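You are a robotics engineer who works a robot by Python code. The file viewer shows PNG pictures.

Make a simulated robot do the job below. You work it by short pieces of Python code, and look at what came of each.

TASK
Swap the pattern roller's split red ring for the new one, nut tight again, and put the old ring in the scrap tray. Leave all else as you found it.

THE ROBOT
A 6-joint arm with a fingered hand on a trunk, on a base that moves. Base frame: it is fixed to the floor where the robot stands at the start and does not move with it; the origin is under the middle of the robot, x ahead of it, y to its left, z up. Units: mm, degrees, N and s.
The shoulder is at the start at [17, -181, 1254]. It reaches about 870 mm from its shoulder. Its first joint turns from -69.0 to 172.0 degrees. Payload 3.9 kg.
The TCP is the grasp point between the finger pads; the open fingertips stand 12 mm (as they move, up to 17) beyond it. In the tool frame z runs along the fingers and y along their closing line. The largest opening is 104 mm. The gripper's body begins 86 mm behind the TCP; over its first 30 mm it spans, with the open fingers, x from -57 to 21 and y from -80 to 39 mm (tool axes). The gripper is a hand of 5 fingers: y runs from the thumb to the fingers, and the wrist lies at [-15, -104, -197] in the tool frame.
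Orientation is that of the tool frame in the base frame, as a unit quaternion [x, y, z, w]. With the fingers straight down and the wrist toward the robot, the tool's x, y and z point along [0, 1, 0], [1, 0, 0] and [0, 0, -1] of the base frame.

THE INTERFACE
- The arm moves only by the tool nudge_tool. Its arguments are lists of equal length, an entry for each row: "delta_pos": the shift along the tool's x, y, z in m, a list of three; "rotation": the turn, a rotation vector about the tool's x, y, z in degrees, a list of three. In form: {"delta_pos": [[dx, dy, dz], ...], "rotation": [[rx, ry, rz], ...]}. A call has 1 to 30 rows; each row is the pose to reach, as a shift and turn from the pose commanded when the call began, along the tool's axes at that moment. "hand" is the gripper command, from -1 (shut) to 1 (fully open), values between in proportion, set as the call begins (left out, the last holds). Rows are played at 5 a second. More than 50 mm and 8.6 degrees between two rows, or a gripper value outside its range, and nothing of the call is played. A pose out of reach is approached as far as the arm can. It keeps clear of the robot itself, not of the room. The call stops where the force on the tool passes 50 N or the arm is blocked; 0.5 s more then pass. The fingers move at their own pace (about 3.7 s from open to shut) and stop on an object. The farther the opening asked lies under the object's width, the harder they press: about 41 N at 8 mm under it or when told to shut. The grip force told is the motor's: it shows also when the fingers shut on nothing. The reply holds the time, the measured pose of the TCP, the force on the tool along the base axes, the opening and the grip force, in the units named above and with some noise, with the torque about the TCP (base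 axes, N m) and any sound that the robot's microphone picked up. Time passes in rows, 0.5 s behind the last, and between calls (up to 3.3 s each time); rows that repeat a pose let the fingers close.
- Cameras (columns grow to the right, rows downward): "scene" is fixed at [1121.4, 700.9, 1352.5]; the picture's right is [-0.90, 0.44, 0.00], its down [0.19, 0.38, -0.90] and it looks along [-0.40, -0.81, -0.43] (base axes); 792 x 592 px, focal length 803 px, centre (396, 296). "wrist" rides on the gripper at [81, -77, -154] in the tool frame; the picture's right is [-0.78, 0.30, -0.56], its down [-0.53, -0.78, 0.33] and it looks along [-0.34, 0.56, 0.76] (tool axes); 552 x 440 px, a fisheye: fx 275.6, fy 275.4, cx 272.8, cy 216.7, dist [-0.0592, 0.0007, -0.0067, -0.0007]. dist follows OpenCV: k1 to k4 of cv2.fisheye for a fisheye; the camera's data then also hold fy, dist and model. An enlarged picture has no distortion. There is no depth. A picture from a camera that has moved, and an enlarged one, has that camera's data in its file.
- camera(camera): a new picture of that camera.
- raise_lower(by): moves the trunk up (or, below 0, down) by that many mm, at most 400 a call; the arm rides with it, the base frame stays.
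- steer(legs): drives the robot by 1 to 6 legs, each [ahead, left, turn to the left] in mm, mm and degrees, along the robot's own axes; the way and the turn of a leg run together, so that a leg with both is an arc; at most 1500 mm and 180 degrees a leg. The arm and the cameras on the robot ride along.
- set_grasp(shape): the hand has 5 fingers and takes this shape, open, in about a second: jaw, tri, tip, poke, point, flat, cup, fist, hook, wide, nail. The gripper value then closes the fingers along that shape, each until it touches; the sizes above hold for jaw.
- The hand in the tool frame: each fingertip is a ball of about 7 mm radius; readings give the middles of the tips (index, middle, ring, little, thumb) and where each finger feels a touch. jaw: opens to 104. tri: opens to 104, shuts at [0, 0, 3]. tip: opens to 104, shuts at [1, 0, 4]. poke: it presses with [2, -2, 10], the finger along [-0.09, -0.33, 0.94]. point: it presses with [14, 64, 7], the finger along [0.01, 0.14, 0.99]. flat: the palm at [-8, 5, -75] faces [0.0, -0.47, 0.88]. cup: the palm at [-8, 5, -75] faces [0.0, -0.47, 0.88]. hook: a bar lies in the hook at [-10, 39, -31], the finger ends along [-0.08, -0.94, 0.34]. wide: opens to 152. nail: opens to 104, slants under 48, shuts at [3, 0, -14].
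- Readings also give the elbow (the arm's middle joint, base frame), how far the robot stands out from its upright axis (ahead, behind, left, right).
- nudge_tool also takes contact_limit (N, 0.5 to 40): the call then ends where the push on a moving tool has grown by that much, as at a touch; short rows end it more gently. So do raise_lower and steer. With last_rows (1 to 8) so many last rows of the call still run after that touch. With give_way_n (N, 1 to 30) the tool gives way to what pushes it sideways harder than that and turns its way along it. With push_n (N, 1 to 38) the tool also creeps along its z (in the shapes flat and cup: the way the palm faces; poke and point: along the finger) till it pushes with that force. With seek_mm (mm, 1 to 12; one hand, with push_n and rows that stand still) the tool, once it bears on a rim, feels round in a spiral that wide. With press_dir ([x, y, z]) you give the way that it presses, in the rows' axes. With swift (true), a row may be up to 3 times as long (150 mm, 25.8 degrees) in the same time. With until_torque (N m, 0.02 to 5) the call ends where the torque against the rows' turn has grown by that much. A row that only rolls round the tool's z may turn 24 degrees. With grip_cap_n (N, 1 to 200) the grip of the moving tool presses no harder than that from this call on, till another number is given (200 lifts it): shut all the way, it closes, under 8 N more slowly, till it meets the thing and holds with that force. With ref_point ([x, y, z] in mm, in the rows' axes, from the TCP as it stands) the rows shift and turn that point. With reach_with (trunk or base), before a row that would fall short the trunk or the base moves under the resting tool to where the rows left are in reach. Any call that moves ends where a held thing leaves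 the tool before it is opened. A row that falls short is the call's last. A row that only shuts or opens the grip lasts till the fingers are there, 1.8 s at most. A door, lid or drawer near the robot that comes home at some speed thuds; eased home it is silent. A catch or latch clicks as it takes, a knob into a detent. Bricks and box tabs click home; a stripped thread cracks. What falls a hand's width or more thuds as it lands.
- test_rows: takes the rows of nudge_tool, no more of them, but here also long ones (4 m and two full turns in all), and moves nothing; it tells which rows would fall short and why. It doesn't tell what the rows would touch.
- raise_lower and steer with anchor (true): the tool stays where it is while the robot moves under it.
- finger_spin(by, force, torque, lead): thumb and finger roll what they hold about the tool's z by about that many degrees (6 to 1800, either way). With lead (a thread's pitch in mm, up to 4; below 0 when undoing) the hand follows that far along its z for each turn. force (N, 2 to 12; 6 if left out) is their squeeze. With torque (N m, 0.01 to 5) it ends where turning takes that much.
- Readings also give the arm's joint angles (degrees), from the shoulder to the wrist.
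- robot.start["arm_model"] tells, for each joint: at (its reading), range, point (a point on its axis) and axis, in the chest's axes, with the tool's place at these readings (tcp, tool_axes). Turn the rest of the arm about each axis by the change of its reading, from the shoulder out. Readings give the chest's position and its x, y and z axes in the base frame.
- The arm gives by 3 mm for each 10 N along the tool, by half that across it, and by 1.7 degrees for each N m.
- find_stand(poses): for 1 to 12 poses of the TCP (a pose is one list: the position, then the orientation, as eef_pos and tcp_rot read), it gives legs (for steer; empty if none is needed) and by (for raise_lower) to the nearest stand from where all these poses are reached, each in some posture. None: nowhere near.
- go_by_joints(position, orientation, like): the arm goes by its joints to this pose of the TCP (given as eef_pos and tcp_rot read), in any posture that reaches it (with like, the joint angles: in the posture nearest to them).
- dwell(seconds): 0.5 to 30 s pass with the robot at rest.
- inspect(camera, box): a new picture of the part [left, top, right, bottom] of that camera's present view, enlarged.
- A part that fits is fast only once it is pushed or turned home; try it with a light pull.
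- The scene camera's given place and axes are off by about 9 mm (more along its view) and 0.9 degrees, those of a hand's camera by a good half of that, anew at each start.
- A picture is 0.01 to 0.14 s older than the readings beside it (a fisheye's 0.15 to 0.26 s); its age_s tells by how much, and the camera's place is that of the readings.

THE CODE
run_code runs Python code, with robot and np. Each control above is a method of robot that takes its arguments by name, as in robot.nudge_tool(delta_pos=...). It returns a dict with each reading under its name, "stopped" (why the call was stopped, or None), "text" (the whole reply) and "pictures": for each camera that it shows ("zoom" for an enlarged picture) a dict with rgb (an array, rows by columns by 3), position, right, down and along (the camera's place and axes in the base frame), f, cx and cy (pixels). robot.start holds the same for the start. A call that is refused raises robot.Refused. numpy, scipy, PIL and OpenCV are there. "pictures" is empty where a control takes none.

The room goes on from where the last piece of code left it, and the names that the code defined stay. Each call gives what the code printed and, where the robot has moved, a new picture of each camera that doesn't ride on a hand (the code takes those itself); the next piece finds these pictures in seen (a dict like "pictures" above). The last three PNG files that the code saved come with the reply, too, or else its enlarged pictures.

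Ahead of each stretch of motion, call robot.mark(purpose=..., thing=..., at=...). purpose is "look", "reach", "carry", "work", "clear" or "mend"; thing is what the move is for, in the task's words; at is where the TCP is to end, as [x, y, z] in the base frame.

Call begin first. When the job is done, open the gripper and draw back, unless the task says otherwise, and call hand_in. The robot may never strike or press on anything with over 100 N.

Request:
begin()

```text
The code runs in /workdir/runs/start0.
clock: 0.0
eef_pos: [505.3, -50.2, 1041.1]
tcp_rot: [0.706, 0.708, 0.0, 0.0]
wrist_force: [0.1, 0.0, 0.9]
wrist_torque: [-0.02, -0.02, -0.02]
gripper_width: 103.6
grasp_force: 0.0
shape: jaw
fingertips: [[6.0, 58.1, 2.8], [-11.3, 58.8, 4.3], [-28.3, 59.4, 1.0], [-43.0, 56.6, -19.1], [0.0, -59.9, 1.9]]
joint angles: [32.6, -15.2, 0.0, 117.4, 163.7, 110.4, 172.4]
elbow: [208.5, -94.6, 994.1]
trunk travel left (down, up): [-358.0, 99.0]
robot x, y, heading: [-0.5, 2.1, -0.1]
stands out: [582.0, 284.0, 284.0, 284.0]
chest position: [-21.6, -0.5, 1253.5]
chest axes: [[0.9996, 0.0, -0.0287], [0.0, 1.0, 0.0013], [0.0287, -0.0013, 0.9996]]
at 0 s; pictures: scene
```

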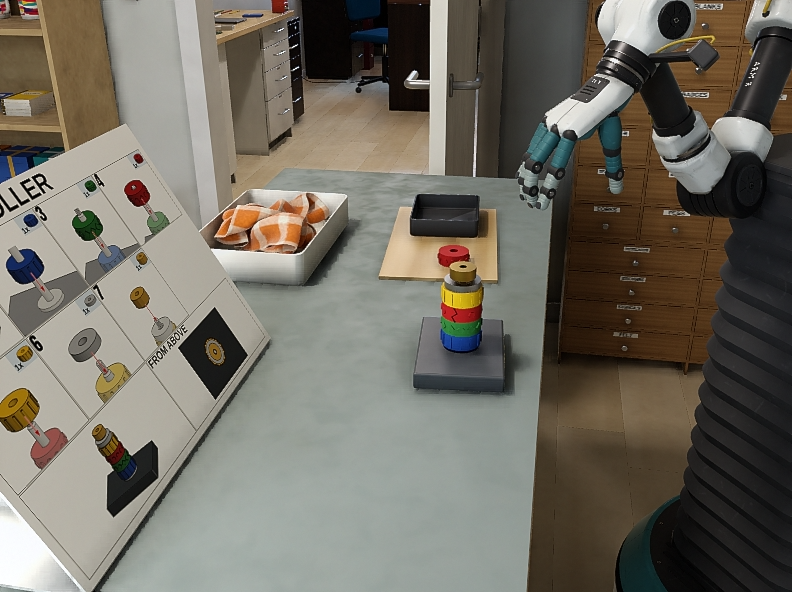

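```python
from PIL import Image
import cv2
print(robot.start.keys())
print(robot.start['arm_model'])
def save(p,name): Image.fromarray(np.asarray(p['rgb']).astype(np.uint8)).save(name)
z=robot.inspect(camera='scene',box=[400,235,530,400]); print(z['text']); zz=z['pictures']['zoom']; save(zz,'a.png'); print({k:v for k,v in zz.items() if k!='rgb'}, zz['rgb'].shape)
z=robot.inspect(camera='scene',box=[0,120,290,592]); save(z['pictures']['zoom'],'b.png')
w=robot.camera(camera='wrist'); w0=w['pictures']['wrist']; save(w0,'c.png'); print({k:v for k,v in w0.items() if k!='rgb'})
```

```text
dict_keys(['stopped', 'text', 'clock', 'eef_pos', 'tcp_rot', 'wrist_force', 'wrist_torque', 'gripper_width', 'grasp_force', 'shape', 'fingertips', 'joint angles', 'elbow', 'trunk travel left (down, up)', 'robot x, y, heading', 'stands out', 'chest position', 'chest axes', 'pictures', 'arm_model'])
{'at': [32.57, -15.16, 0.0, 117.43, 163.75, 110.39, 172.39], 'range': [[-66.0, 170.0], [-23.0, 147.0], [0.0, 0.0], [2.0, 144.0], [-164.0, 164.0], [-115.0, 115.0], [-172.0, 172.0]], 'point': [[38.5, -110.0, 1.2], [38.5, -179.7, 1.3], [90.2, -153.9, -79.5], [235.9, -93.5, -251.7], [310.5, -98.2, -183.1], [421.5, -61.6, -2.5], [455.8, -61.7, -45.4]], 'axis': [[0.0, -1.0, 0.0013], [-0.8421, -0.0007, -0.5393], [0.0, 0.0, 0.0], [0.141, -0.9655, -0.219], [0.5076, -0.1194, 0.8533], [0.1025, 0.9917, 0.0778], [0.625, -0.0034, -0.7806]], 'slides': [False, False, False, False, False, False, False], 'tcp': [531.6, -47.4, -196.6], 'tool_axes': [[-0.0009, 1.0, -0.005], [0.9996, 0.001, 0.0293], [0.0294, -0.005, -0.9996]]}
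3.59 times; it has an f, cx and cy of its own
{'position': array([1121.4,  700.9, 1352.5]), 'right': array([-0.8964,  0.4433,  0.    ]), 'down': array([ 0.1895,  0.3831, -0.904 ]), 'along': array([-0.4007, -0.8104, -0.4274]), 'f': 2881.2, 'cx': 148.4, 'cy': 218.9, 'age_s': 0.052} (592, 792, 3)
{'position': array([ 429.6,   30.6, 1194.7]), 'right': array([ 0.2965, -0.774 ,  0.5594]), 'down': array([-0.7767, -0.5363, -0.3303]), 'along': array([ 0.5557, -0.3364, -0.7603]), 'f': 275.6, 'cx': 272.8, 'cy': 216.7, 'fy': 275.4, 'dist': array([-0.0592,  0.0007, -0.0067, -0.0007]), 'model': 'fisheye', 'age_s': 0.196}
at 0 s; pictures: a.png, b.png, c.png
```

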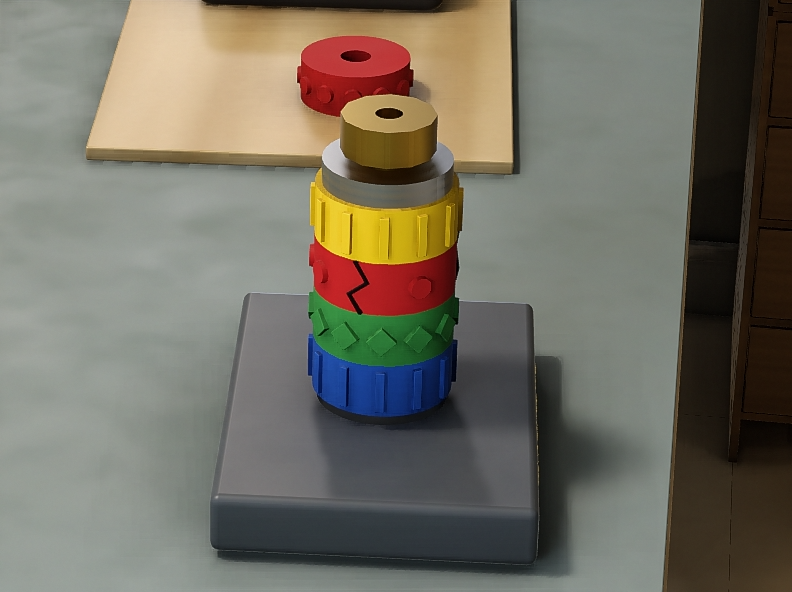

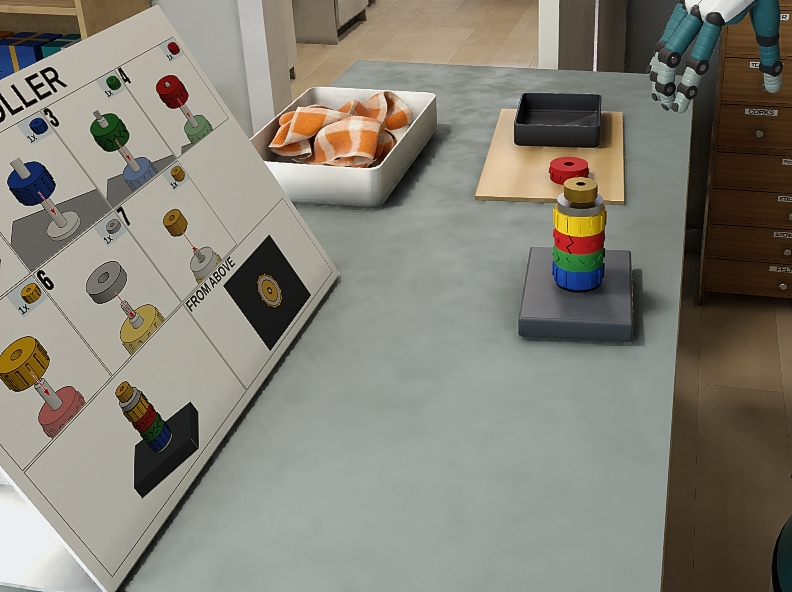

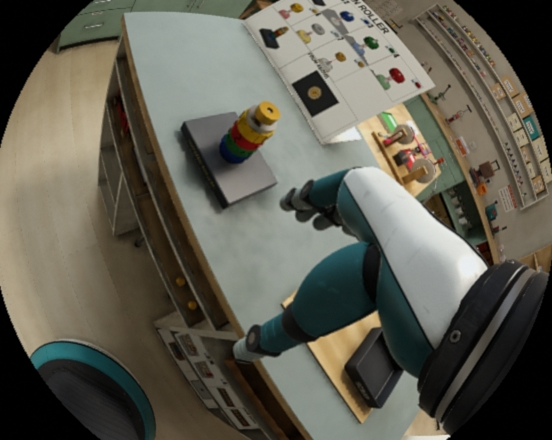

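```python
S0=robot.start['pictures']['scene']
z=robot.inspect(camera='wrist',box=[235,0,440,150]); save(z['pictures']['zoom'],'a.png')
z=robot.inspect(camera='wrist',box=[175,85,305,215]); zw=z['pictures']['zoom']; save(zw,'b.png');print({k:v for k,v in zw.items() if k!='rgb'}, zw['rgb'].shape)
z=robot.inspect(camera='scene',box=[375,180,507,290]); zb=z['pictures']['zoom']; save(zb,'c.png');print({k:v for k,v in zb.items() if k!='rgb'})
```

```text
{'position': array([ 429.6,   30.6, 1194.7]), 'right': array([ 0.2965, -0.774 ,  0.5594]), 'down': array([-0.7767, -0.5363, -0.3303]), 'along': array([ 0.5557, -0.3364, -0.7603]), 'f': 996.1, 'cx': 418.3, 'cy': 558.0, 'age_s': 0.196} (552, 552, 3)
{'position': array([1121.4,  700.9, 1352.5]), 'right': array([-0.8964,  0.4433,  0.    ]), 'down': array([ 0.1895,  0.3831, -0.904 ]), 'along': array([-0.4007, -0.8104, -0.4274]), 'f': 4321.8, 'cx': 153.8, 'cy': 624.3, 'age_s': 0.052}
at 0 s; pictures: a.png, b.png, c.png
```

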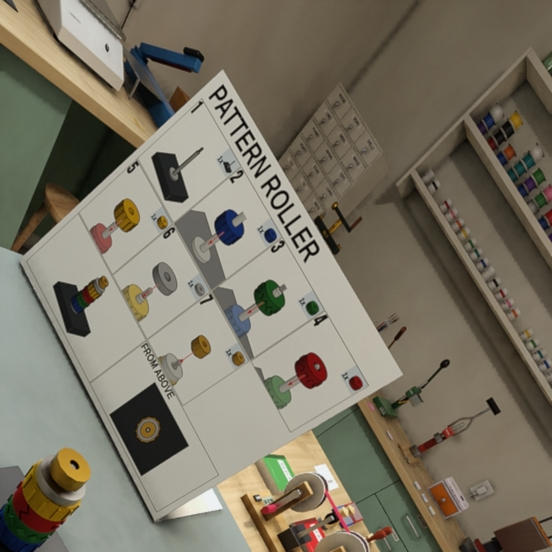

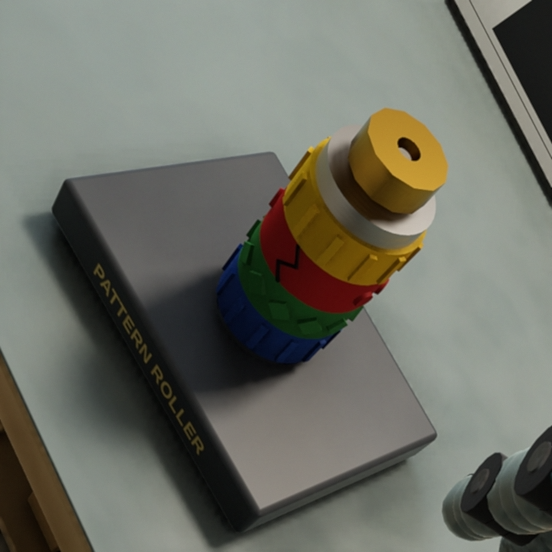

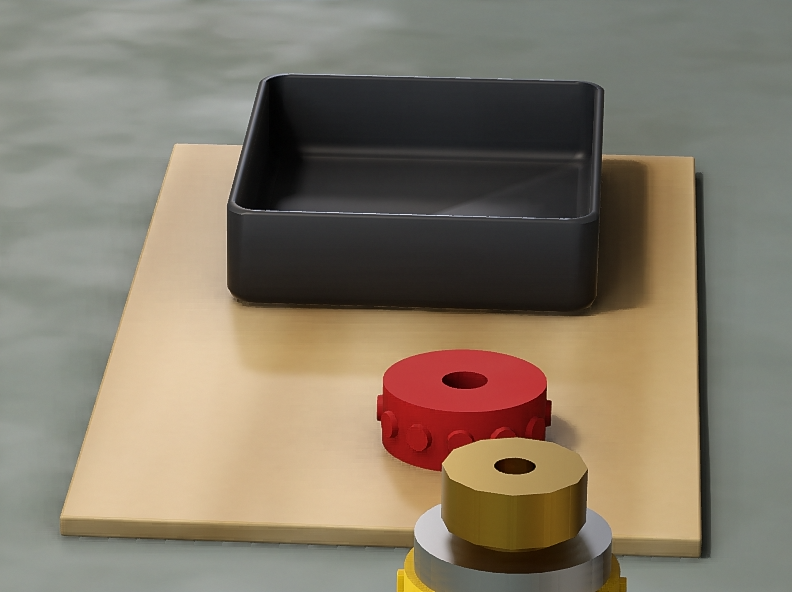

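```python
from scipy.spatial.transform import Rotation as Rot
from scipy.optimize import least_squares
def ray(c,u,v):
    if c.get('model')=='fisheye':
        K=np.array([[c['f'],0,c['cx']],[0,c['fy'],c['cy']],[0,0,1.]])
        x,y=cv2.fisheye.undistortPoints(np.array([[[u,v]]],float),K,np.array(c['dist'],float))[0,0]
    else:
        x=(u-c['cx'])/c['f']; y=(v-c['cy'])/c['f']
    d=x*np.array(c['right'])+y*np.array(c['down'])+np.array(c['along'])
    return np.array(c['position'],float), d/np.linalg.norm(d)
def proj(c,P):
    P=np.atleast_2d(np.array(P,float))-np.array(c['position'])
    X=np.stack([P@np.array(c['right']),P@np.array(c['down']),P@np.array(c['along'])],1)
    if c.get('model')=='fisheye':
        r=np.hypot(X[:,0],X[:,1]); th=np.arctan2(r,X[:,2]); k=c['dist']
        td=th*(1+k[0]*th**2+k[1]*th**4+k[2]*th**6+k[3]*th**8)
        return np.stack([c['cx']+c['f']*td*X[:,0]/r,c['cy']+c['fy']*td*X[:,1]/r],1)
    return np.stack([c['cx']+c['f']*X[:,0]/X[:,2],c['cy']+c['f']*X[:,1]/X[:,2]],1)
def tri(rs):
    A=np.zeros((3,3));b=np.zeros(3)
    for o,d in rs:
        M=np.eye(3)-np.outer(d,d);A+=M;b+=M@o
    p=np.linalg.solve(A,b)
    return p,[np.linalg.norm(np.cross(p-o,d)) for o,d in rs]
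def onz(c,u,v,z):
    o,d=ray(c,u,v); return o+d*(z-o[2])/d[2]
np.set_printoptions(precision=2,suppress=True,linewidth=150)
for n,a,b in [('nut',(389.5,113.5),(408.5,149)),('+x+y',(212,494),(274,152)),('-x+y',(537,506),(68,179)),('+x-y',(245,293),(437,436)),('-x-y',(532,305),(259,514))]:
    print(n,tri([ray(zz,*a),ray(zw,*b)]))
z=robot.inspect(camera='wrist',box=[270,280,430,440]); zw2=z['pictures']['zoom']; save(zw2,'a.png')
z=robot.inspect(camera='scene',box=[425,255,500,355]); zs=z['pictures']['zoom']; save(zs,'b.png');print({k:v for k,v in zs.items() if k!='rgb'})
z=robot.inspect(camera='scene',box=[40,230,200,420]); save(z['pictures']['zoom'],'c.png')
```

```text
nut (array([ 692.53,   -1.12, 1002.75]), [np.float64(1.8910679832289894), np.float64(1.891067983228987)])
+x+y (array([769.46,  29.55, 903.11]), [np.float64(1.9746354311710959), np.float64(1.9746354311712022)])
-x+y (array([687.19,  81.16, 904.98]), [np.float64(2.869069329781332), np.float64(2.869069329781188)])
+x-y (array([696.94, -84.8 , 903.7 ]), [np.float64(1.8471659169655683), np.float64(1.8471659169656522)])
-x-y (array([614.93, -32.34, 905.16]), [np.float64(3.228843406630726), np.float64(3.228843406630723)])
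{'position': array([1121.4,  700.9, 1352.5]), 'right': array([-0.9 ,  0.44,  0.  ]), 'down': array([ 0.19,  0.38, -0.9 ]), 'along': array([-0.4 , -0.81, -0.43]), 'f': 4753.9, 'cx': 2.3, 'cy': 242.7, 'age_s': 0.052}
at 0 s; pictures: a.png, b.png, c.png
```

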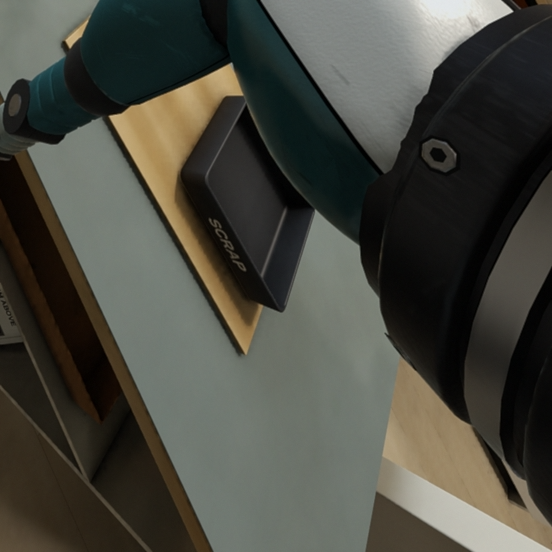

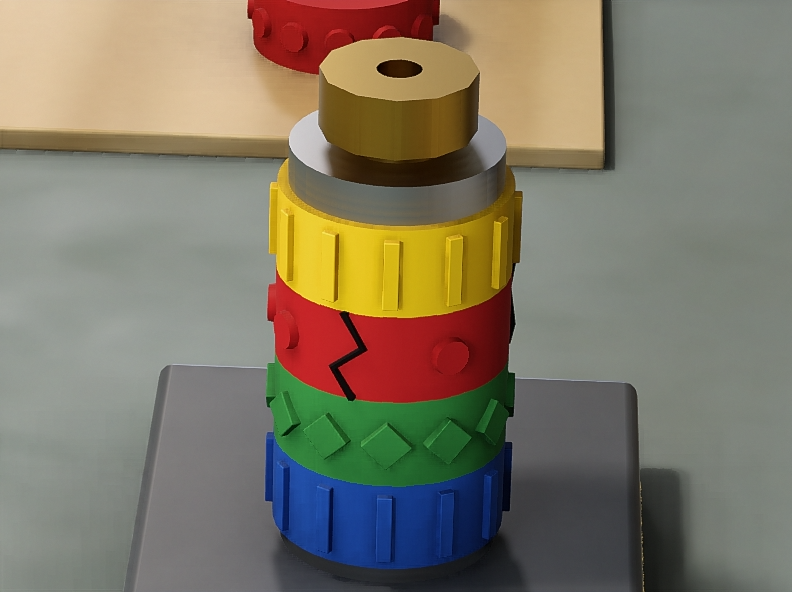

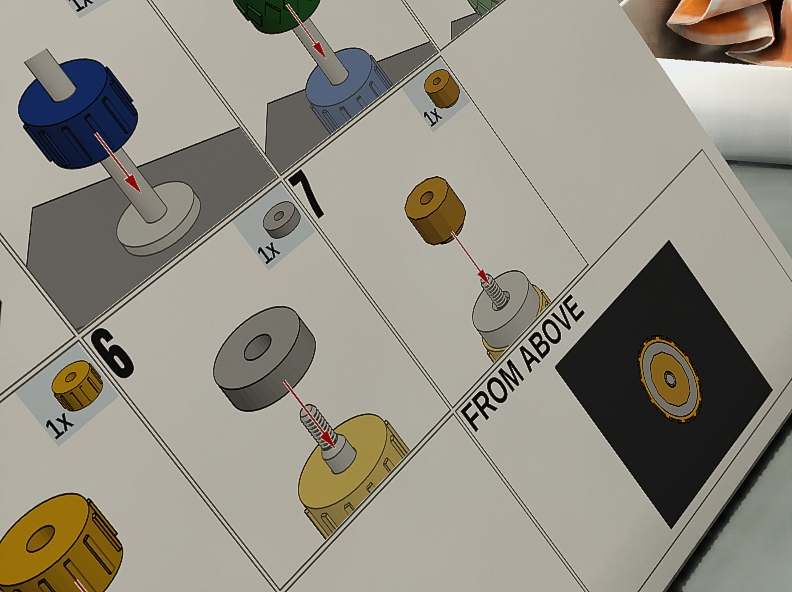

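```python
print('ring top',onz(zb,465,380,908))
for uv in [(61,518),(701,540),(694,156),(174,144)]: print('board',onz(zb,*uv,890))
for uv in [(228,208),(599,219),(604,83),(262,74)]: print('tray top',onz(zb,*uv,920))
for uv in [(228,298),(597,311)]: print('tray bot',onz(zb,*uv,890))
for uv in [(552,180),(527,590),(285,169)]: print('table',onz(S0,*uv,884))
for uv in [(270,343),(95,590)]: print('sheet',onz(S0,*uv,884))
print('board corner',tri([ray(zb,694,156),ray(zw2,246,353)]))
print('tray corner',tri([ray(zb,604,83),ray(zw2,282,311)]))
am=robot.start['arm_model']
AT=np.array(am['at']);PT=np.array(am['point']);AX=np.array(am['axis']);RG=np.array(am['range'])
TA=np.array(am['tool_axes']).T
def fk(q,cp,ca):
    p=np.array(am['tcp'],float);R=TA.copy()
    for i in range(6,-1,-1):
        if i==2: continue
        r=Rot.from_rotvec(AX[i]/np.linalg.norm(AX[i])*np.radians(q[i]-AT[i])).as_matrix()
        p=PT[i]+r@(p-PT[i]);R=r@R
    C=np.array(ca).T
    return np.array(cp)+C@p,C@R
st=robot.start
print(fk(st['joint angles'],st['chest position'],st['chest axes']))
def ik(p,R,q0,cp=None,ca=None):
    cp=st['chest position'] if cp is None else cp; ca=st['chest axes'] if ca is None else ca
    idx=[0,1,3,4,5,6]
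    def f(x):
        q=np.zeros(7);q[idx]=x
        pp,RR=fk(q,cp,ca)
        return np.r_[pp-p,200*Rot.from_matrix(RR@R.T).as_rotvec()]
    s=least_squares(f,np.array(q0,float)[idx]);q=np.zeros(7);q[idx]=s.x
    return q,np.linalg.norm(s.fun)
R0=np.array([[0,1,0],[1,0,0],[0,0,-1.]]).T
def Ryaw(a): return Rot.from_euler('z',a,degrees=True).as_matrix()@R0
for name,p in [('nut',[692,-1,997]),('high',[692,-1,1040]),('red',[692,-1,953]),('new',[560,-230,900]),('tray',[490,-370,920])]:
    for yaw in [-45,-30,-15,0,15,30,45]:
        q,e=ik(np.array(p,float),Ryaw(yaw),AT)
        print(name,yaw,q.round(0),round(e,1))
```

```text
ring top [ 559.18 -244.25  908.  ]
board [ 680.65 -245.8   890.  ]
board [ 536.86 -158.87  890.  ]
board [ 372.74 -417.29  890.  ]
board [ 518.83 -502.84  890.  ]
tray top [ 569.41 -366.23  920.  ]
tray top [ 476.59 -309.79  920.  ]
tray top [ 408.57 -417.2   920.  ]
tray top [ 501.97 -473.63  920.  ]
tray bot [ 567.15 -370.16  890.  ]
tray bot [ 474.22 -312.26  890.  ]
table [ 170.82 -529.7   884.  ]
table [826.38 331.59 884.  ]
table [ 616.11 -834.71  884.  ]
sheet [ 878.57 -135.55  884.  ]
sheet [1124.3   184.26  884.  ]
board corner (array([ 384.25, -402.5 ,  898.3 ]), [np.float64(2.2164315713089198), np.float64(2.2164315713088993)])
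tray corner (array([ 419.24, -402.7 ,  927.95]), [np.float64(2.327724090354478), np.float64(2.3277240903545047)])
(array([ 504.23,  -47.46, 1041.78]), array([[-0.,  1.,  0.],
       [ 1.,  0., -0.],
       [-0.,  0., -1.]]))
nut -45 [ 74. -18.   0.  29. 142.  84. 239.] 0.0
nut -30 [ 64. -17.   0.  48. 148.  83. 219.] 0.0
nut -15 [ 60. -14.   0.  55. 157.  80. 202.] 0.0
nut 0 [ 59. -11.   0.  56. 169.  77. 186.] 0.0
nut 15 [ 60.  -8.   0.  53. 181.  75. 171.] 0.0
nut 30 [ 63.  -6.   0.  45. 193.  73. 154.] 0.0
nut 45 [ 68.  -4.   0.  32. 204.  71. 136.] 0.0
high -45 [ 76. -18.   0.  33. 143.  89. 236.] 0.0
high -30 [ 67. -17.   0.  50. 148.  87. 217.] 0.0
high -15 [ 64. -15.   0.  56. 158.  85. 201.] 0.0
high 0 [ 63. -11.   0.  57. 169.  82. 186.] 0.0
high 15 [ 63.  -8.   0.  54. 182.  79. 171.] 0.0
high 30 [ 66.  -6.   0.  47. 193.  78. 155.] 0.0
high 45 [ 72.  -4.   0.  34. 203.  76. 138.] 0.0
red -45 [ 76. -18.   0.  18. 142.  76. 245.] 1.5
red -30 [ 62. -17.   0.  44. 147.  78. 222.] 0.0
red -15 [ 57. -14.   0.  52. 157.  74. 204.] 0.0
red 0 [ 56. -11.   0.  53. 169.  71. 187.] 0.0
red 15 [ 57.  -8.   0.  50. 181.  69. 170.] 0.0
red 30 [ 60.  -5.   0.  41. 194.  67. 152.] 0.0
red 45 [ 67.  -4.   0.  26. 205.  65. 133.] 0.0
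new -45 [ 29.   7.   0.  97. 162.  96. 217.] 0.0
new -30 [ 27.  12.   0.  97. 175.  90. 206.] 0.0
new -15 [ 26.  17.   0.  96. 188.  85. 195.] 0.0
new 0 [ 26.  21.   0.  92. 201.  80. 181.] 0.0
new 15 [ 28.  24.   0.  87. 213.  77. 165.] 0.0
new 30 [ 30.  25.   0.  80. 223.  78. 147.] 0.0
new 45 [ 34.  25.   0.  72. 230.  82. 129.] 0.0
tray -45 [ 20.  39.   0. 104. 194.  94. 226.] 0.0
tray -30 [ 17.  45.   0. 102. 205.  84. 216.] 0.0
tray -15 [ 15.  49.   0.  99. 218.  74. 202.] 0.0
tray 0 [ 14.  52.   0.  94. 230.  68. 183.] 0.0
tray 15 [ 15.  52.   0.  88. 242.  67. 162.] 0.0
tray 30 [ 19.  50.   0.  81. 250.  71. 141.] 0.0
tray 45 [ 24.  47.   0.  73. 254.  80. 122.] 0.0
at 0 s; pictures: none, as the robot has not moved
```

```python
QF=np.array([45,0,0,80,-10,-85,0.])
for name,p in [('nut',[692,-1,997]),('high',[692,-1,1050]),('red',[692,-1,953]),('new',[560,-240,900]),('tray',[490,-390,920]),('park',[620,-130,890])]:
    for yaw in [-45,-30,-15,0,15,30,45]:
        q,e=ik(np.array(p,float),Ryaw(yaw),QF)
        print(name,yaw,q.round(0),round(e,1))
def pose(r): return np.array(r['eef_pos'],float),Rot.from_quat(r['tcp_rot']).as_matrix()
p0,Rs=pose(st)
def rel(p,R,pc,Rc): return list(Rc.T@(np.array(p,float)-pc)/1000), list(np.degrees(Rot.from_matrix(Rc.T@R).as_rotvec()))
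d,r=rel([692,-1,1040],Ryaw(0),p0,Rs)
print(robot.test_rows(delta_pos=[d],rotation=[r])['text'])
qq=list(Rot.from_matrix(Ryaw(0)).as_quat())
print(robot.find_stand(poses=[[692,-1,1040]+qq,[692,-1,950]+qq,[560,-240,900]+qq,[490,-390,920]+qq])['text'])
```

```text
nut -45 [ 80. -26.   0.   3. -42. -73.  80.] 2.7
nut -30 [ 67. -26.   0.  30. -41. -75.  55.] 0.0
nut -15 [ 62. -25.   0.  41. -34. -73.  35.] 0.0
nut 0 [ 60. -24.   0.  48. -23. -72.  16.] 0.0
nut 15 [ 60. -21.   0.  50. -11. -73.  -1.] 0.0
nut 30 [ 62. -18.   0.  49.   1. -75. -17.] 0.0
nut 45 [ 67. -15.   0.  42.  13. -77. -32.] 0.0
high -45 [ 85. -27.   0.   3. -39. -77.  77.] 0.8
high -30 [ 71. -27.   0.  33. -39. -80.  52.] 0.0
high -15 [ 66. -26.   0.  43. -32. -79.  33.] 0.0
high 0 [ 64. -24.   0.  50. -22. -78.  16.] 0.0
high 15 [ 65. -21.   0.  52. -10. -79.  -0.] 0.0
high 30 [ 67. -18.   0.  50.   2. -81. -15.] 0.0
high 45 [ 71. -15.   0.  44.  14. -82. -30.] 0.0
red -45 [ 76. -26.   0.   3. -45. -68.  82.] 6.7
red -30 [ 65. -26.   0.  25. -42. -69.  59.] 0.0
red -15 [ 59. -25.   0.  38. -35. -67.  38.] 0.0
red 0 [ 57. -23.   0.  44. -24. -66.  18.] 0.0
red 15 [ 57. -21.   0.  47. -11. -67.  -1.] 0.0
red 30 [ 60. -18.   0.  45.   1. -69. -18.] 0.0
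red 45 [ 65. -15.   0.  37.  14. -71. -34.] 0.0
new -45 [ 29.  -9.   0.  86. -34. -86.  41.] 0.0
new -30 [ 27.  -6.   0.  91. -24. -84.  27.] 0.0
new -15 [ 26.  -2.   0.  95. -11. -84.  13.] 0.0
new 0 [ 26.   2.   0.  97.   2. -84.   0.] 0.0
new 15 [ 27.   7.   0.  97.  16. -86. -12.] 0.0
new 30 [ 29.  11.   0.  94.  29. -88. -24.] 0.0
new 45 [ 32.  14.   0.  89.  39. -92. -38.] 0.0
tray -45 [ 19.  18.   0. 104.  -7. -94.  41.] 0.0
tray -30 [ 16.  25.   0. 107.   6. -89.  32.] 0.0
tray -15 [ 13.  32.   0. 109.  20. -84.  23.] 0.0
tray 0 [ 12.  39.   0. 108.  35. -78.  12.] 0.0
tray 15 [ 13.  43.   0. 106.  49. -75.  -3.] 0.0
tray 30 [ 16.  45.   0. 101.  61. -77. -21.] 0.0
tray 45 [ 22.  44.   0.  94.  69. -84. -38.] 0.0
park -45 [ 40. -19.   0.  61. -45. -79.  54.] 0.0
park -30 [ 37. -18.   0.  68. -37. -75.  37.] 0.0
park -15 [ 36. -16.   0.  74. -26. -73.  19.] 0.0
park 0 [ 35. -13.   0.  77. -14. -74.   3.] 0.0
park 15 [ 36. -10.   0.  78.  -1. -77. -12.] 0.0
park 30 [ 39.  -6.   0.  77.  12. -81. -26.] 0.0
park 45 [ 42.  -3.   0.  72.  23. -85. -40.] 0.0
would fall short: row 1 (row 1: joint 4, 6 at its end (1 is at the shoulder); short by 171.0 mm and 1.0 degrees; no clear posture reaches the last pose from here; it does with the base 0.0 mm ahead and 100.0 to the left; it does with the tool turned by [15.0, 0.0, 0.0] degrees about the base axes; with reach_with the robot looks for a place from which the rows are in reach)
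fingertips at the last pose, as now bent (base frame): [[750.0, 6.0, 1038.0], [750.0, -11.0, 1037.0], [750.0, -28.0, 1041.0], [748.0, -43.0, 1060.0], [633.0, 0.0, 1039.0]]
legs: [[75.0, 225.0, 0.0]]
by: 0.0
at 0 s; pictures: scene
```

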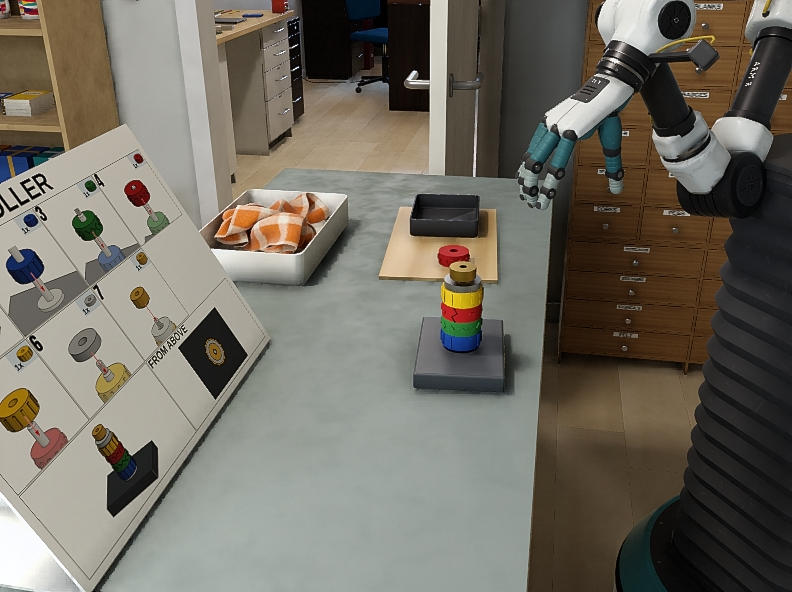

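```python
def chest(bx,by,h,dz=0):
    Rz=Rot.from_euler('z',h,degrees=True).as_matrix()
    return np.array([bx,by,dz])+Rz@np.array(st['chest position']), (Rz@np.array(st['chest axes']).T).T
for b in [(100,200,0),(150,220,-10),(170,280,-15),(200,320,-20)]:
    cp,ca=chest(*b); print(b,'edge dist',457-(b[0]*.796-b[1]*.606))
    for name,p,yaws in [('nut',[692,-1,997],[-75,-30,15]),('red',[692,-1,953],[-30]),('new',[565,-235,900],[-30]),('tray',[497,-380,920],[-30,-45]),('park',[640,-140,890],[-30]),('parkL',[760,110,890],[-30])]:
        for yaw in yaws:
            q,e=ik(np.array(p,float),Ryaw(yaw),QF,cp,ca)
            print('  ',name,yaw,q.round(0),round(e,1))
for P,y in [([540,-150,1090],-15),([560,-120,1150],-15)]:
    d,r=rel(P,Ryaw(y),p0,Rs)
    print(robot.test_rows(delta_pos=[d],rotation=[r])['text'])
    print(ik(np.array(P,float),Ryaw(y),QF))
```

```text
(100, 200, 0) edge dist 498.6
   nut -75 [  50.  -15.    0.   66.  -49. -104.   69.] 0.0
   nut -30 [ 41. -12.   0.  88. -29. -94.  24.] 0.0
   nut 15 [ 40.   0.   0.  95.   9. -97. -11.] 0.0
   red -30 [ 37. -12.   0.  86. -29. -88.  26.] 0.0
   new -30 [  7.  36.   0. 108.  15. -81.  39.] 0.0
   tray -30 [-22.  83.   0.  99.  46. -47.  58.] 22.2
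   tray -45 [-22.  81.   0. 103.  37. -57.  77.] 11.6
   park -30 [ 23.  11.   0.  95.  -7. -84.  28.] 0.0
   parkL -30 [ 46. -20.   0.  50. -40. -70.  46.] 0.0
(150, 220, -10) edge dist 470.91999999999996
   nut -75 [  44.  -26.    0.   71.  -57. -101.   62.] 0.0
   nut -30 [ 37. -23.   0.  91. -35. -92.  15.] 0.0
   nut 15 [  39.  -11.    0.   98.    4. -101.  -19.] 0.0
   red -30 [ 33. -22.   0.  90. -34. -86.  17.] 0.0
   new -30 [ 13.  26.   0. 108.  12. -84.  25.] 0.0
   tray -30 [-36.  98.   0. 102.  41. -28.  73.] 0.0
   tray -45 [-41. 103.   0. 104.  35. -36.  97.] 0.0
   park -30 [ 23.   1.   0.  97. -11. -83.  18.] 0.0
   parkL -30 [ 39. -30.   0.  58. -45. -69.  38.] 0.0
(170, 280, -15) edge dist 491.36
   nut -75 [ 44. -24.   0.  74. -54. -99.  56.] 0.0
   nut -30 [ 38. -20.   0.  93. -29. -92.  11.] 0.0
   nut 15 [  40.   -7.    0.   96.   11. -101.  -22.] 0.0
   red -30 [ 33. -19.   0.  91. -28. -86.  12.] 0.0
   new -30 [ 17.  28.   0. 101.  17. -80.  19.] 0.0
   tray -30 [ 13.  54.   0.  88.  45. -65.  15.] 0.0
   tray -45 [ 14.  50.   0.  90.  31. -70.  31.] 0.0
   park -30 [ 26.   5.   0.  93.  -4. -82.  14.] 0.0
   parkL -30 [ 37. -29.   0.  64. -41. -69.  29.] 0.0
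(200, 320, -20) edge dist 491.71999999999997
   nut -75 [ 42. -25.   0.  78. -53. -97.  50.] 0.0
   nut -30 [ 37. -19.   0.  95. -26. -93.   6.] 0.0
   nut 15 [  40.   -6.    0.   97.   15. -103.  -25.] 0.0
   red -30 [ 33. -19.   0.  93. -25. -87.   7.] 0.0
   new -30 [ 21.  28.   0.  96.  21. -79.  12.] 0.0
   tray -30 [ 25.  48.   0.  78.  44. -68.   1.] 0.0
   tray -45 [ 24.  44.   0.  81.  31. -70.  19.] 0.0
   park -30 [ 27.   6.   0.  92.  -0. -81.   9.] 0.0
   parkL -30 [ 33. -31.   0.  70. -40. -69.  21.] 0.0
would fall short: row 1 (row 1: joint 4, 6 at its end (1 is at the shoulder); short by 108.0 mm and 15.0 degrees; the last pose is in reach with the trunk moved by -50.0 mm; with reach_with the robot looks for a place from which the rows are in reach)
fingertips at the last pose, as now bent (base frame): [[597.0, -158.0, 1088.0], [593.0, -175.0, 1087.0], [589.0, -191.0, 1091.0], [583.0, -205.0, 1110.0], [482.0, -133.0, 1089.0]]
(array([  45.37,  -20.53,    0.  ,  102.49,  -31.04, -108.44,    4.4 ]), np.float64(3.5206400393397812e-12))
would fall short: row 1 (row 1: joint 4, 6 at its end (1 is at the shoulder); short by 129.0 mm and 15.0 degrees; no clear posture reaches the last pose from here; it does with the base -71.0 mm ahead and 71.0 to the left; it does with the tool turned by [14.0, -4.0, 0.0] degrees about the base axes; with reach_with the robot looks for a place from which the rows are in reach)
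fingertips at the last pose, as now bent (base frame): [[617.0, -128.0, 1148.0], [613.0, -145.0, 1147.0], [609.0, -161.0, 1151.0], [603.0, -175.0, 1170.0], [502.0, -103.0, 1149.0]]
(array([  55.87,  -23.16,    0.  ,   93.99,  -33.37, -111.37,    6.83]), np.float64(2.970131906705861e-11))
at 0 s; pictures: scene
```

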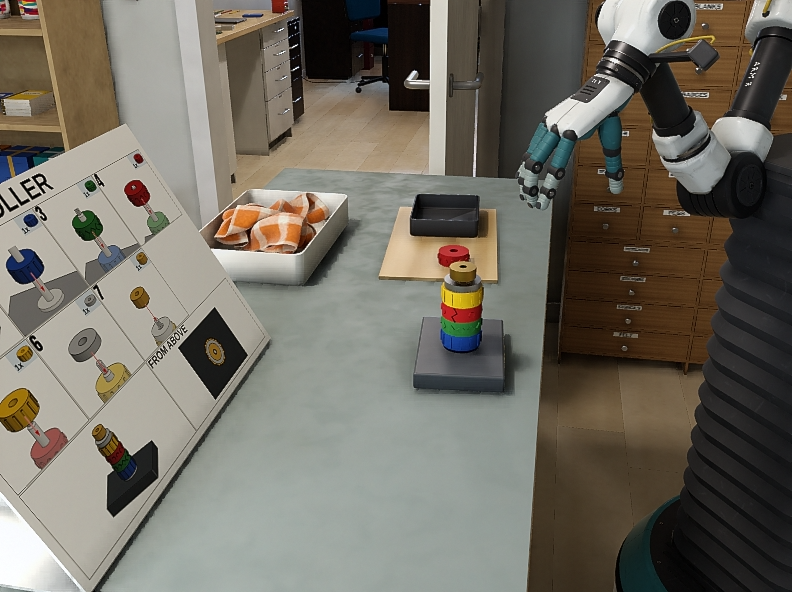

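```python
b=(130,300,-12); cp,ca=chest(*b)
for name,p,yaws in [('nut',[692,-1,997],[-75,-30,15]),('hov',[692,-1,1070],[-30]),('new',[565,-235,900],[-30]),('tray',[497,-380,920],[-30,-45]),('park',[640,-140,890],[-30])]:
    for yaw in yaws:
        q,e=ik(np.array(p,float),Ryaw(yaw),QF,cp,ca); print('  ',name,yaw,q.round(0),round(e,1))
P=np.array([600,-178,1070.]); R=Ryaw(-18)
q,e=ik(P,R,QF); print(q)
LOG=[dict(r=st,wrist=w0,scene=S0)]
robot.mark(purpose='reach',thing='nut',at=list(P))
try:
    r=robot.go_by_joints(position=list(P),orientation=list(Rot.from_matrix(R).as_quat()),like=[float(x) for x in q])
    print(r['text']); last=r
    w1=robot.camera(camera='wrist')['pictures']['wrist']; save(w1,'a.png')
except robot.Refused as e: print('refused',e)
```

```text
nut -75 [ 50. -17.   0.  65. -47. -98.  61.] 0.0
   nut -30 [ 43. -12.   0.  85. -23. -91.  16.] 0.0
   nut 15 [ 45.  -0.   0.  87.  16. -96. -20.] 0.0
   hov -30 [ 51. -12.   0.  86. -23. -99.  14.] 0.0
   new -30 [ 22.  30.   0.  92.  18. -77.  18.] 0.0
   tray -30 [ 21.  51.   0.  78.  43. -65.   9.] 0.0
   tray -45 [ 22.  47.   0.  79.  29. -69.  26.] 0.0
   park -30 [ 31.  10.   0.  84.  -1. -78.  16.] 0.0
[  49.24  -12.79    0.     89.05  -23.67 -100.96   12.66]
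clock: 8.2
eef_pos: [601.3, -178.5, 1068.4]
tcp_rot: [0.808, 0.59, 0.001, 0.0]
wrist_force: [0.0, -0.4, -0.4]
wrist_torque: [-0.01, -0.01, -0.01]
gripper_width: 103.7
grasp_force: 0.0
shape: jaw
fingertips: [[6.0, 58.1, 2.8], [-11.3, 58.8, 4.3], [-28.3, 59.4, 1.0], [-43.0, 56.6, -19.1], [0.0, -59.9, 1.9]]
joint angles: [49.0, -13.1, 0.0, 89.6, -23.8, -101.1, 12.3]
elbow: [277.3, -104.4, 1059.4]
trunk travel left (down, up): [-358.0, 99.0]
robot x, y, heading: [-0.5, 2.1, -0.1]
stands out: [673.0, 284.0, 284.0, 284.0]
chest position: [-21.0, -2.7, 1253.7]
chest axes: [[0.9996, 0.0001, -0.0292], [0.0, 1.0, 0.0015], [0.0292, -0.0015, 0.9996]]
at 8 s; pictures: scene, a.png
```

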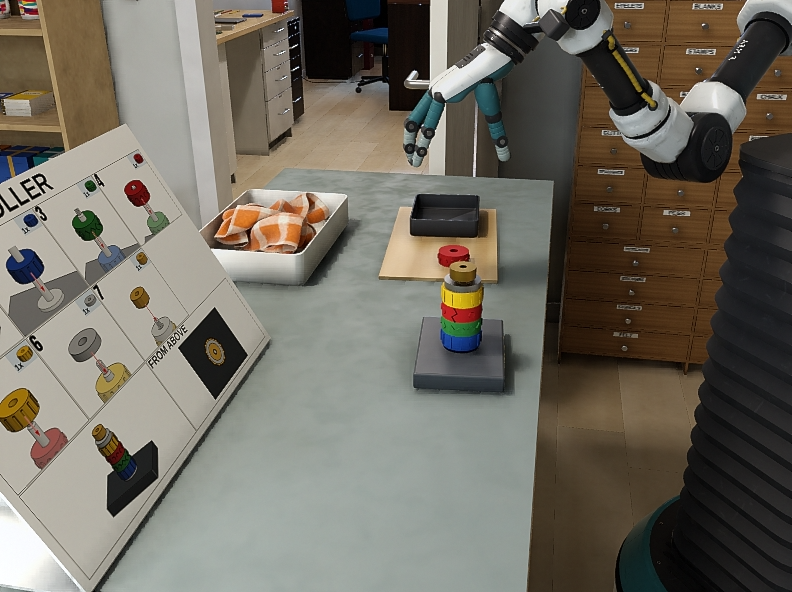

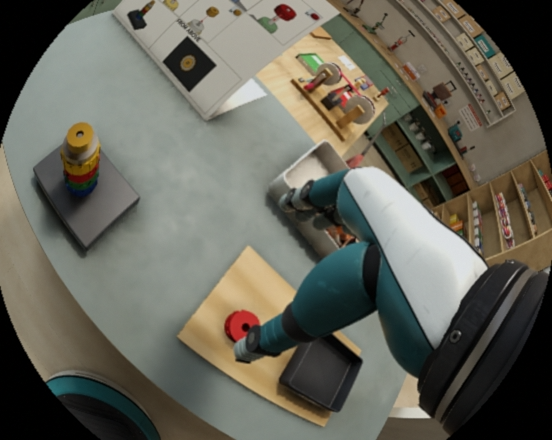

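```python
def info(c): return {k:v for k,v in c.items() if k!='rgb'}
def zoom(cam,box,name=None):
    z=robot.inspect(camera=cam,box=[int(x) for x in box])['pictures']['zoom']
    if name: save(z,name)
    return z
r1=last
z1a=zoom('wrist',[20,115,160,255],'a.png'); print(info(z1a))
z1b=zoom('wrist',[170,235,370,435],'b.png'); print(info(z1b))
z1s=zoom('scene',[390,80,522,180],'c.png'); print(info(z1s))
print(info(w1))
```

```text
{'position': array([ 554.2,  -79.2, 1222.8]), 'right': array([ 0.05, -0.83,  0.56]), 'down': array([-0.9 , -0.27, -0.33]), 'along': array([ 0.43, -0.49, -0.76]), 'f': 435.6, 'cx': 744.0, 'cy': 375.7, 'age_s': 0.194}
{'position': array([ 554.2,  -79.2, 1222.8]), 'right': array([ 0.05, -0.83,  0.56]), 'down': array([-0.9 , -0.27, -0.33]), 'along': array([ 0.43, -0.49, -0.76]), 'f': 484.5, 'cx': 284.9, 'cy': -32.4, 'age_s': 0.194}
{'position': array([1121.4,  700.9, 1352.5]), 'right': array([-0.9 ,  0.44,  0.  ]), 'down': array([ 0.19,  0.38, -0.9 ]), 'along': array([-0.4 , -0.81, -0.43]), 'f': 4753.9, 'cx': 40.8, 'cy': 1278.7, 'age_s': 0.083}
{'position': array([ 554.2,  -79.2, 1222.8]), 'right': array([ 0.05, -0.83,  0.56]), 'down': array([-0.9 , -0.27, -0.33]), 'along': array([ 0.43, -0.49, -0.76]), 'f': 275.6, 'cx': 272.8, 'cy': 216.7, 'fy': 275.4, 'dist': array([-0.06,  0.  , -0.01, -0.  ]), 'model': 'fisheye', 'age_s': 0.194}
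at 8 s; pictures: a.png, b.png, c.png
```

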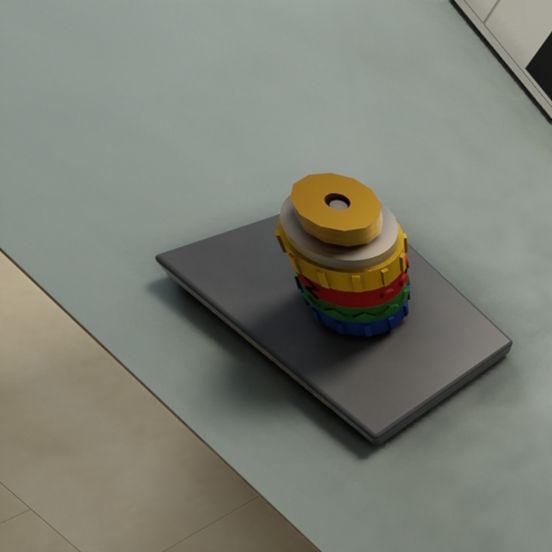

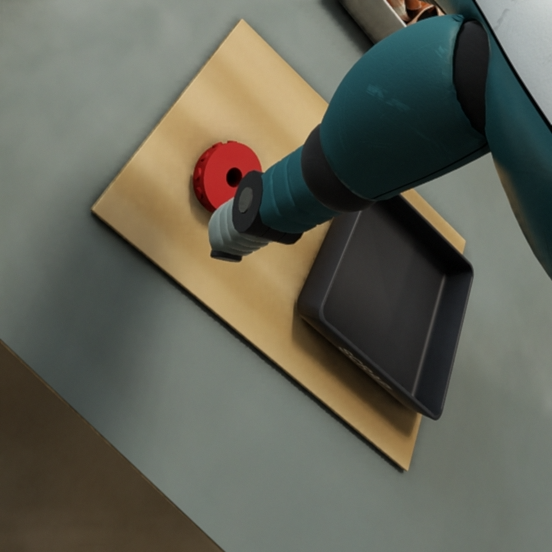

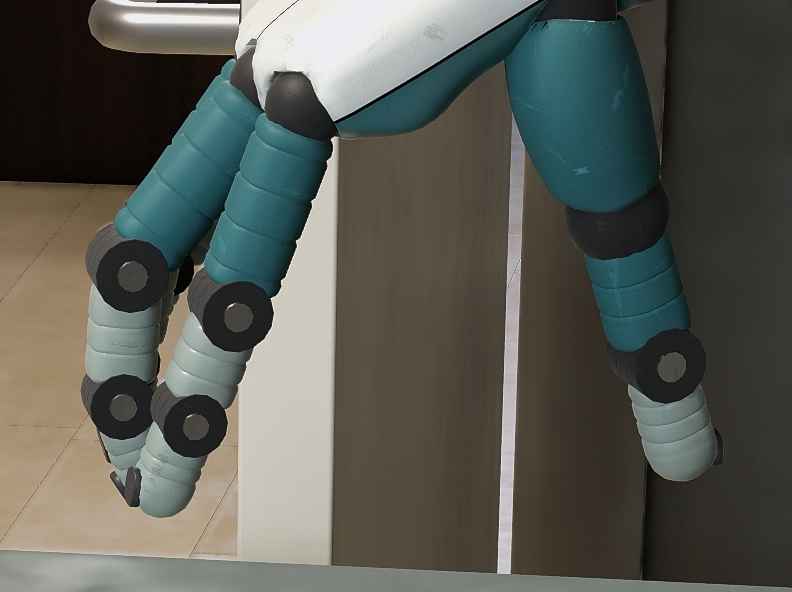

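```python
robot.mark(purpose='reach',thing='nut',at=[681,-2,1068])
r=robot.steer(legs=[[98,310,-12]]); print(r['text'])
r=robot.set_grasp(shape='tip'); print(r['text']); last=r; r2=r
w2=robot.camera(camera='wrist')['pictures']['wrist']; save(w2,'a.png'); print(info(w2))
z2a=zoom('wrist',[150,160,330,340],'b.png'); print(info(z2a))
z2s=zoom('scene',[385,150,545,300],'c.png'); print(info(z2s))
```

```text
clock: 10.5
eef_pos: [677.7, -8.5, 1069.1]
tcp_rot: [0.867, 0.498, 0.001, -0.002]
wrist_force: [-0.1, -0.6, -1.0]
wrist_torque: [0.01, -0.02, -0.04]
gripper_width: 103.7
grasp_force: 0.1
shape: jaw
fingertips: [[6.0, 58.1, 2.8], [-11.3, 58.8, 4.3], [-28.3, 59.4, 1.0], [-43.0, 56.6, -19.1], [0.0, -59.9, 1.9]]
joint angles: [49.1, -13.1, 0.0, 89.5, -24.1, -101.2, 12.7]
elbow: [374.6, 134.3, 1059.4]
trunk travel left (down, up): [-358.0, 99.0]
robot x, y, heading: [130.0, 296.0, -12.0]
stands out: [672.0, 287.0, 294.0, 285.0]
chest position: [107.4, 296.1, 1254.1]
chest axes: [[0.9776, -0.2085, -0.0288], [0.2087, 0.978, 0.0033], [0.0275, -0.0092, 0.9996]]
clock: 11.4
eef_pos: [679.4, -5.2, 1068.5]
tcp_rot: [0.867, 0.498, 0.0, -0.001]
wrist_force: [-0.7, -0.3, 0.0]
wrist_torque: [-0.01, -0.01, 0.02]
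gripper_width: 103.3
grasp_force: 0.1
shape: tip
fingertips: [[1.4, 58.1, 3.2], [-9.2, -2.8, -42.5], [-24.9, -8.1, -50.3], [-36.6, -9.0, -56.1], [0.0, -59.9, 1.9]]
joint angles: [49.1, -13.2, 0.0, 89.4, -24.2, -101.1, 12.7]
elbow: [379.0, 133.6, 1058.6]
trunk travel left (down, up): [-358.0, 99.0]
robot x, y, heading: [130.0, 296.1, -12.0]
stands out: [667.0, 287.0, 294.0, 284.0]
chest position: [109.7, 297.9, 1254.0]
chest axes: [[0.9776, -0.2084, -0.0292], [0.2085, 0.978, 0.0014], [0.0283, -0.0075, 0.9996]]
{'position': array([ 655. ,  102.8, 1223.4]), 'right': array([-0.14, -0.82,  0.56]), 'down': array([-0.94, -0.07, -0.33]), 'along': array([ 0.31, -0.57, -0.76]), 'f': 275.6, 'cx': 272.8, 'cy': 216.7, 'fy': 275.4, 'dist': array([-0.06,  0.  , -0.01, -0.  ]), 'model': 'fisheye', 'age_s': 0.199}
{'position': array([ 655. ,  102.8, 1223.4]), 'right': array([-0.14, -0.82,  0.56]), 'down': array([-0.94, -0.07, -0.33]), 'along': array([ 0.31, -0.57, -0.76]), 'f': 721.6, 'cx': 385.4, 'cy': 164.6, 'age_s': 0.199}
{'position': array([1121.4,  700.9, 1352.5]), 'right': array([-0.9 ,  0.44,  0.  ]), 'down': array([ 0.19,  0.38, -0.9 ]), 'along': array([-0.4 , -0.81, -0.43]), 'f': 3169.3, 'cx': 123.7, 'cy': 576.2, 'age_s': 0.087}
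at 11 s; pictures: scene, a.png, b.png, c.png
```

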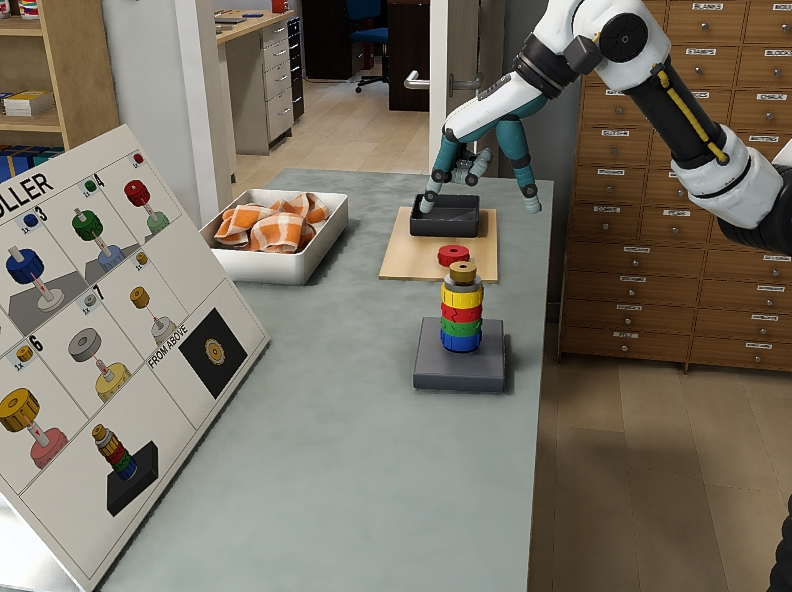

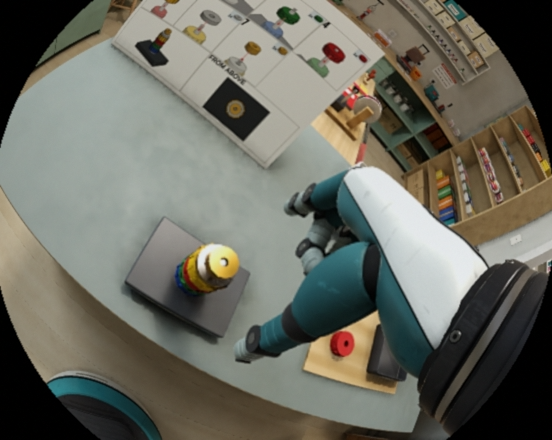

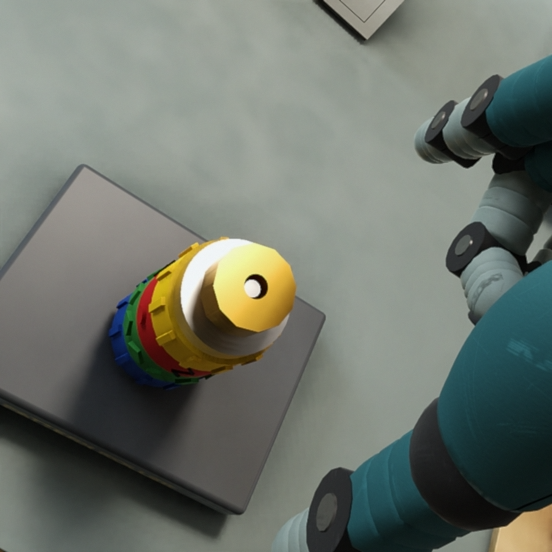

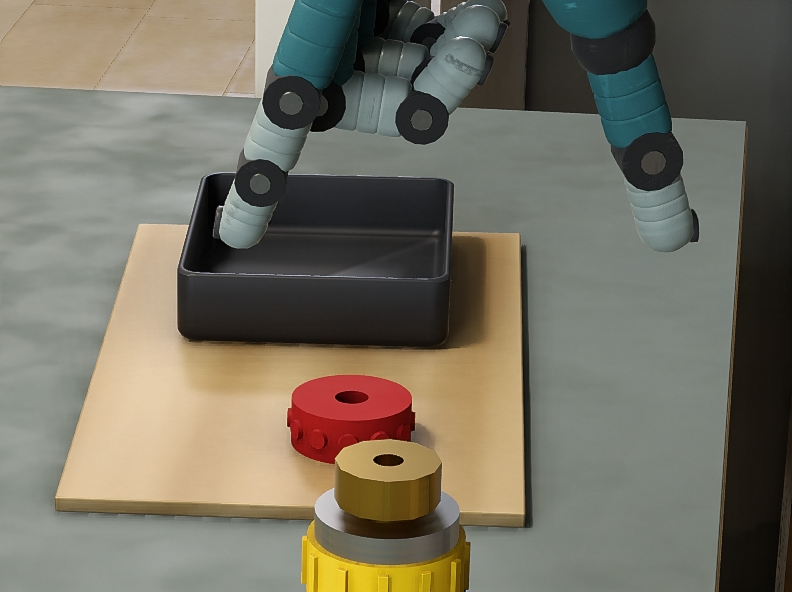

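```python
z2b=zoom('wrist',[295,295,405,405],'a.png'); print(info(z2b))
z2c=zoom('wrist',[205,300,297,392],'b.png'); print(info(z2c))
z2d=zoom('wrist',[245,140,337,232],'c.png'); print(info(z2d))
def tips(r):
    p,R=pose(r); return p+np.array(r['fingertips'])@R.T
print(proj(z2c,tips(r2)[4]),proj(z2d,tips(r2)[0]),proj(z2s,tips(r2)[[0,4]]),proj(z1s,tips(r1)[[0,4]]))
print(robot.camera(camera='wrist').keys())
```

```text
{'position': array([ 655. ,  102.8, 1223.4]), 'right': array([-0.14, -0.82,  0.56]), 'down': array([-0.94, -0.07, -0.33]), 'along': array([ 0.31, -0.57, -0.76]), 'f': 797.9, 'cx': -33.5, 'cy': -235.0, 'age_s': 0.199}
{'position': array([ 655. ,  102.8, 1223.4]), 'right': array([-0.14, -0.82,  0.56]), 'down': array([-0.94, -0.07, -0.33]), 'along': array([ 0.31, -0.57, -0.76]), 'f': 1158.9, 'cx': 391.4, 'cy': -365.2, 'age_s': 0.199}
{'position': array([ 655. ,  102.8, 1223.4]), 'right': array([-0.14, -0.82,  0.56]), 'down': array([-0.94, -0.07, -0.33]), 'along': array([ 0.31, -0.57, -0.76]), 'f': 1574.7, 'cx': 164.6, 'cy': 462.5, 'age_s': 0.199}
[[246.46 256.56]] [[262.14 400.17]] [[214.81 229.53]
 [645.82 232.34]] [[132.25 494.78]
 [653.94 461.8 ]]
dict_keys(['stopped', 'text', 'taken', 'pictures'])
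at 11 s; pictures: a.png, b.png, c.png
```

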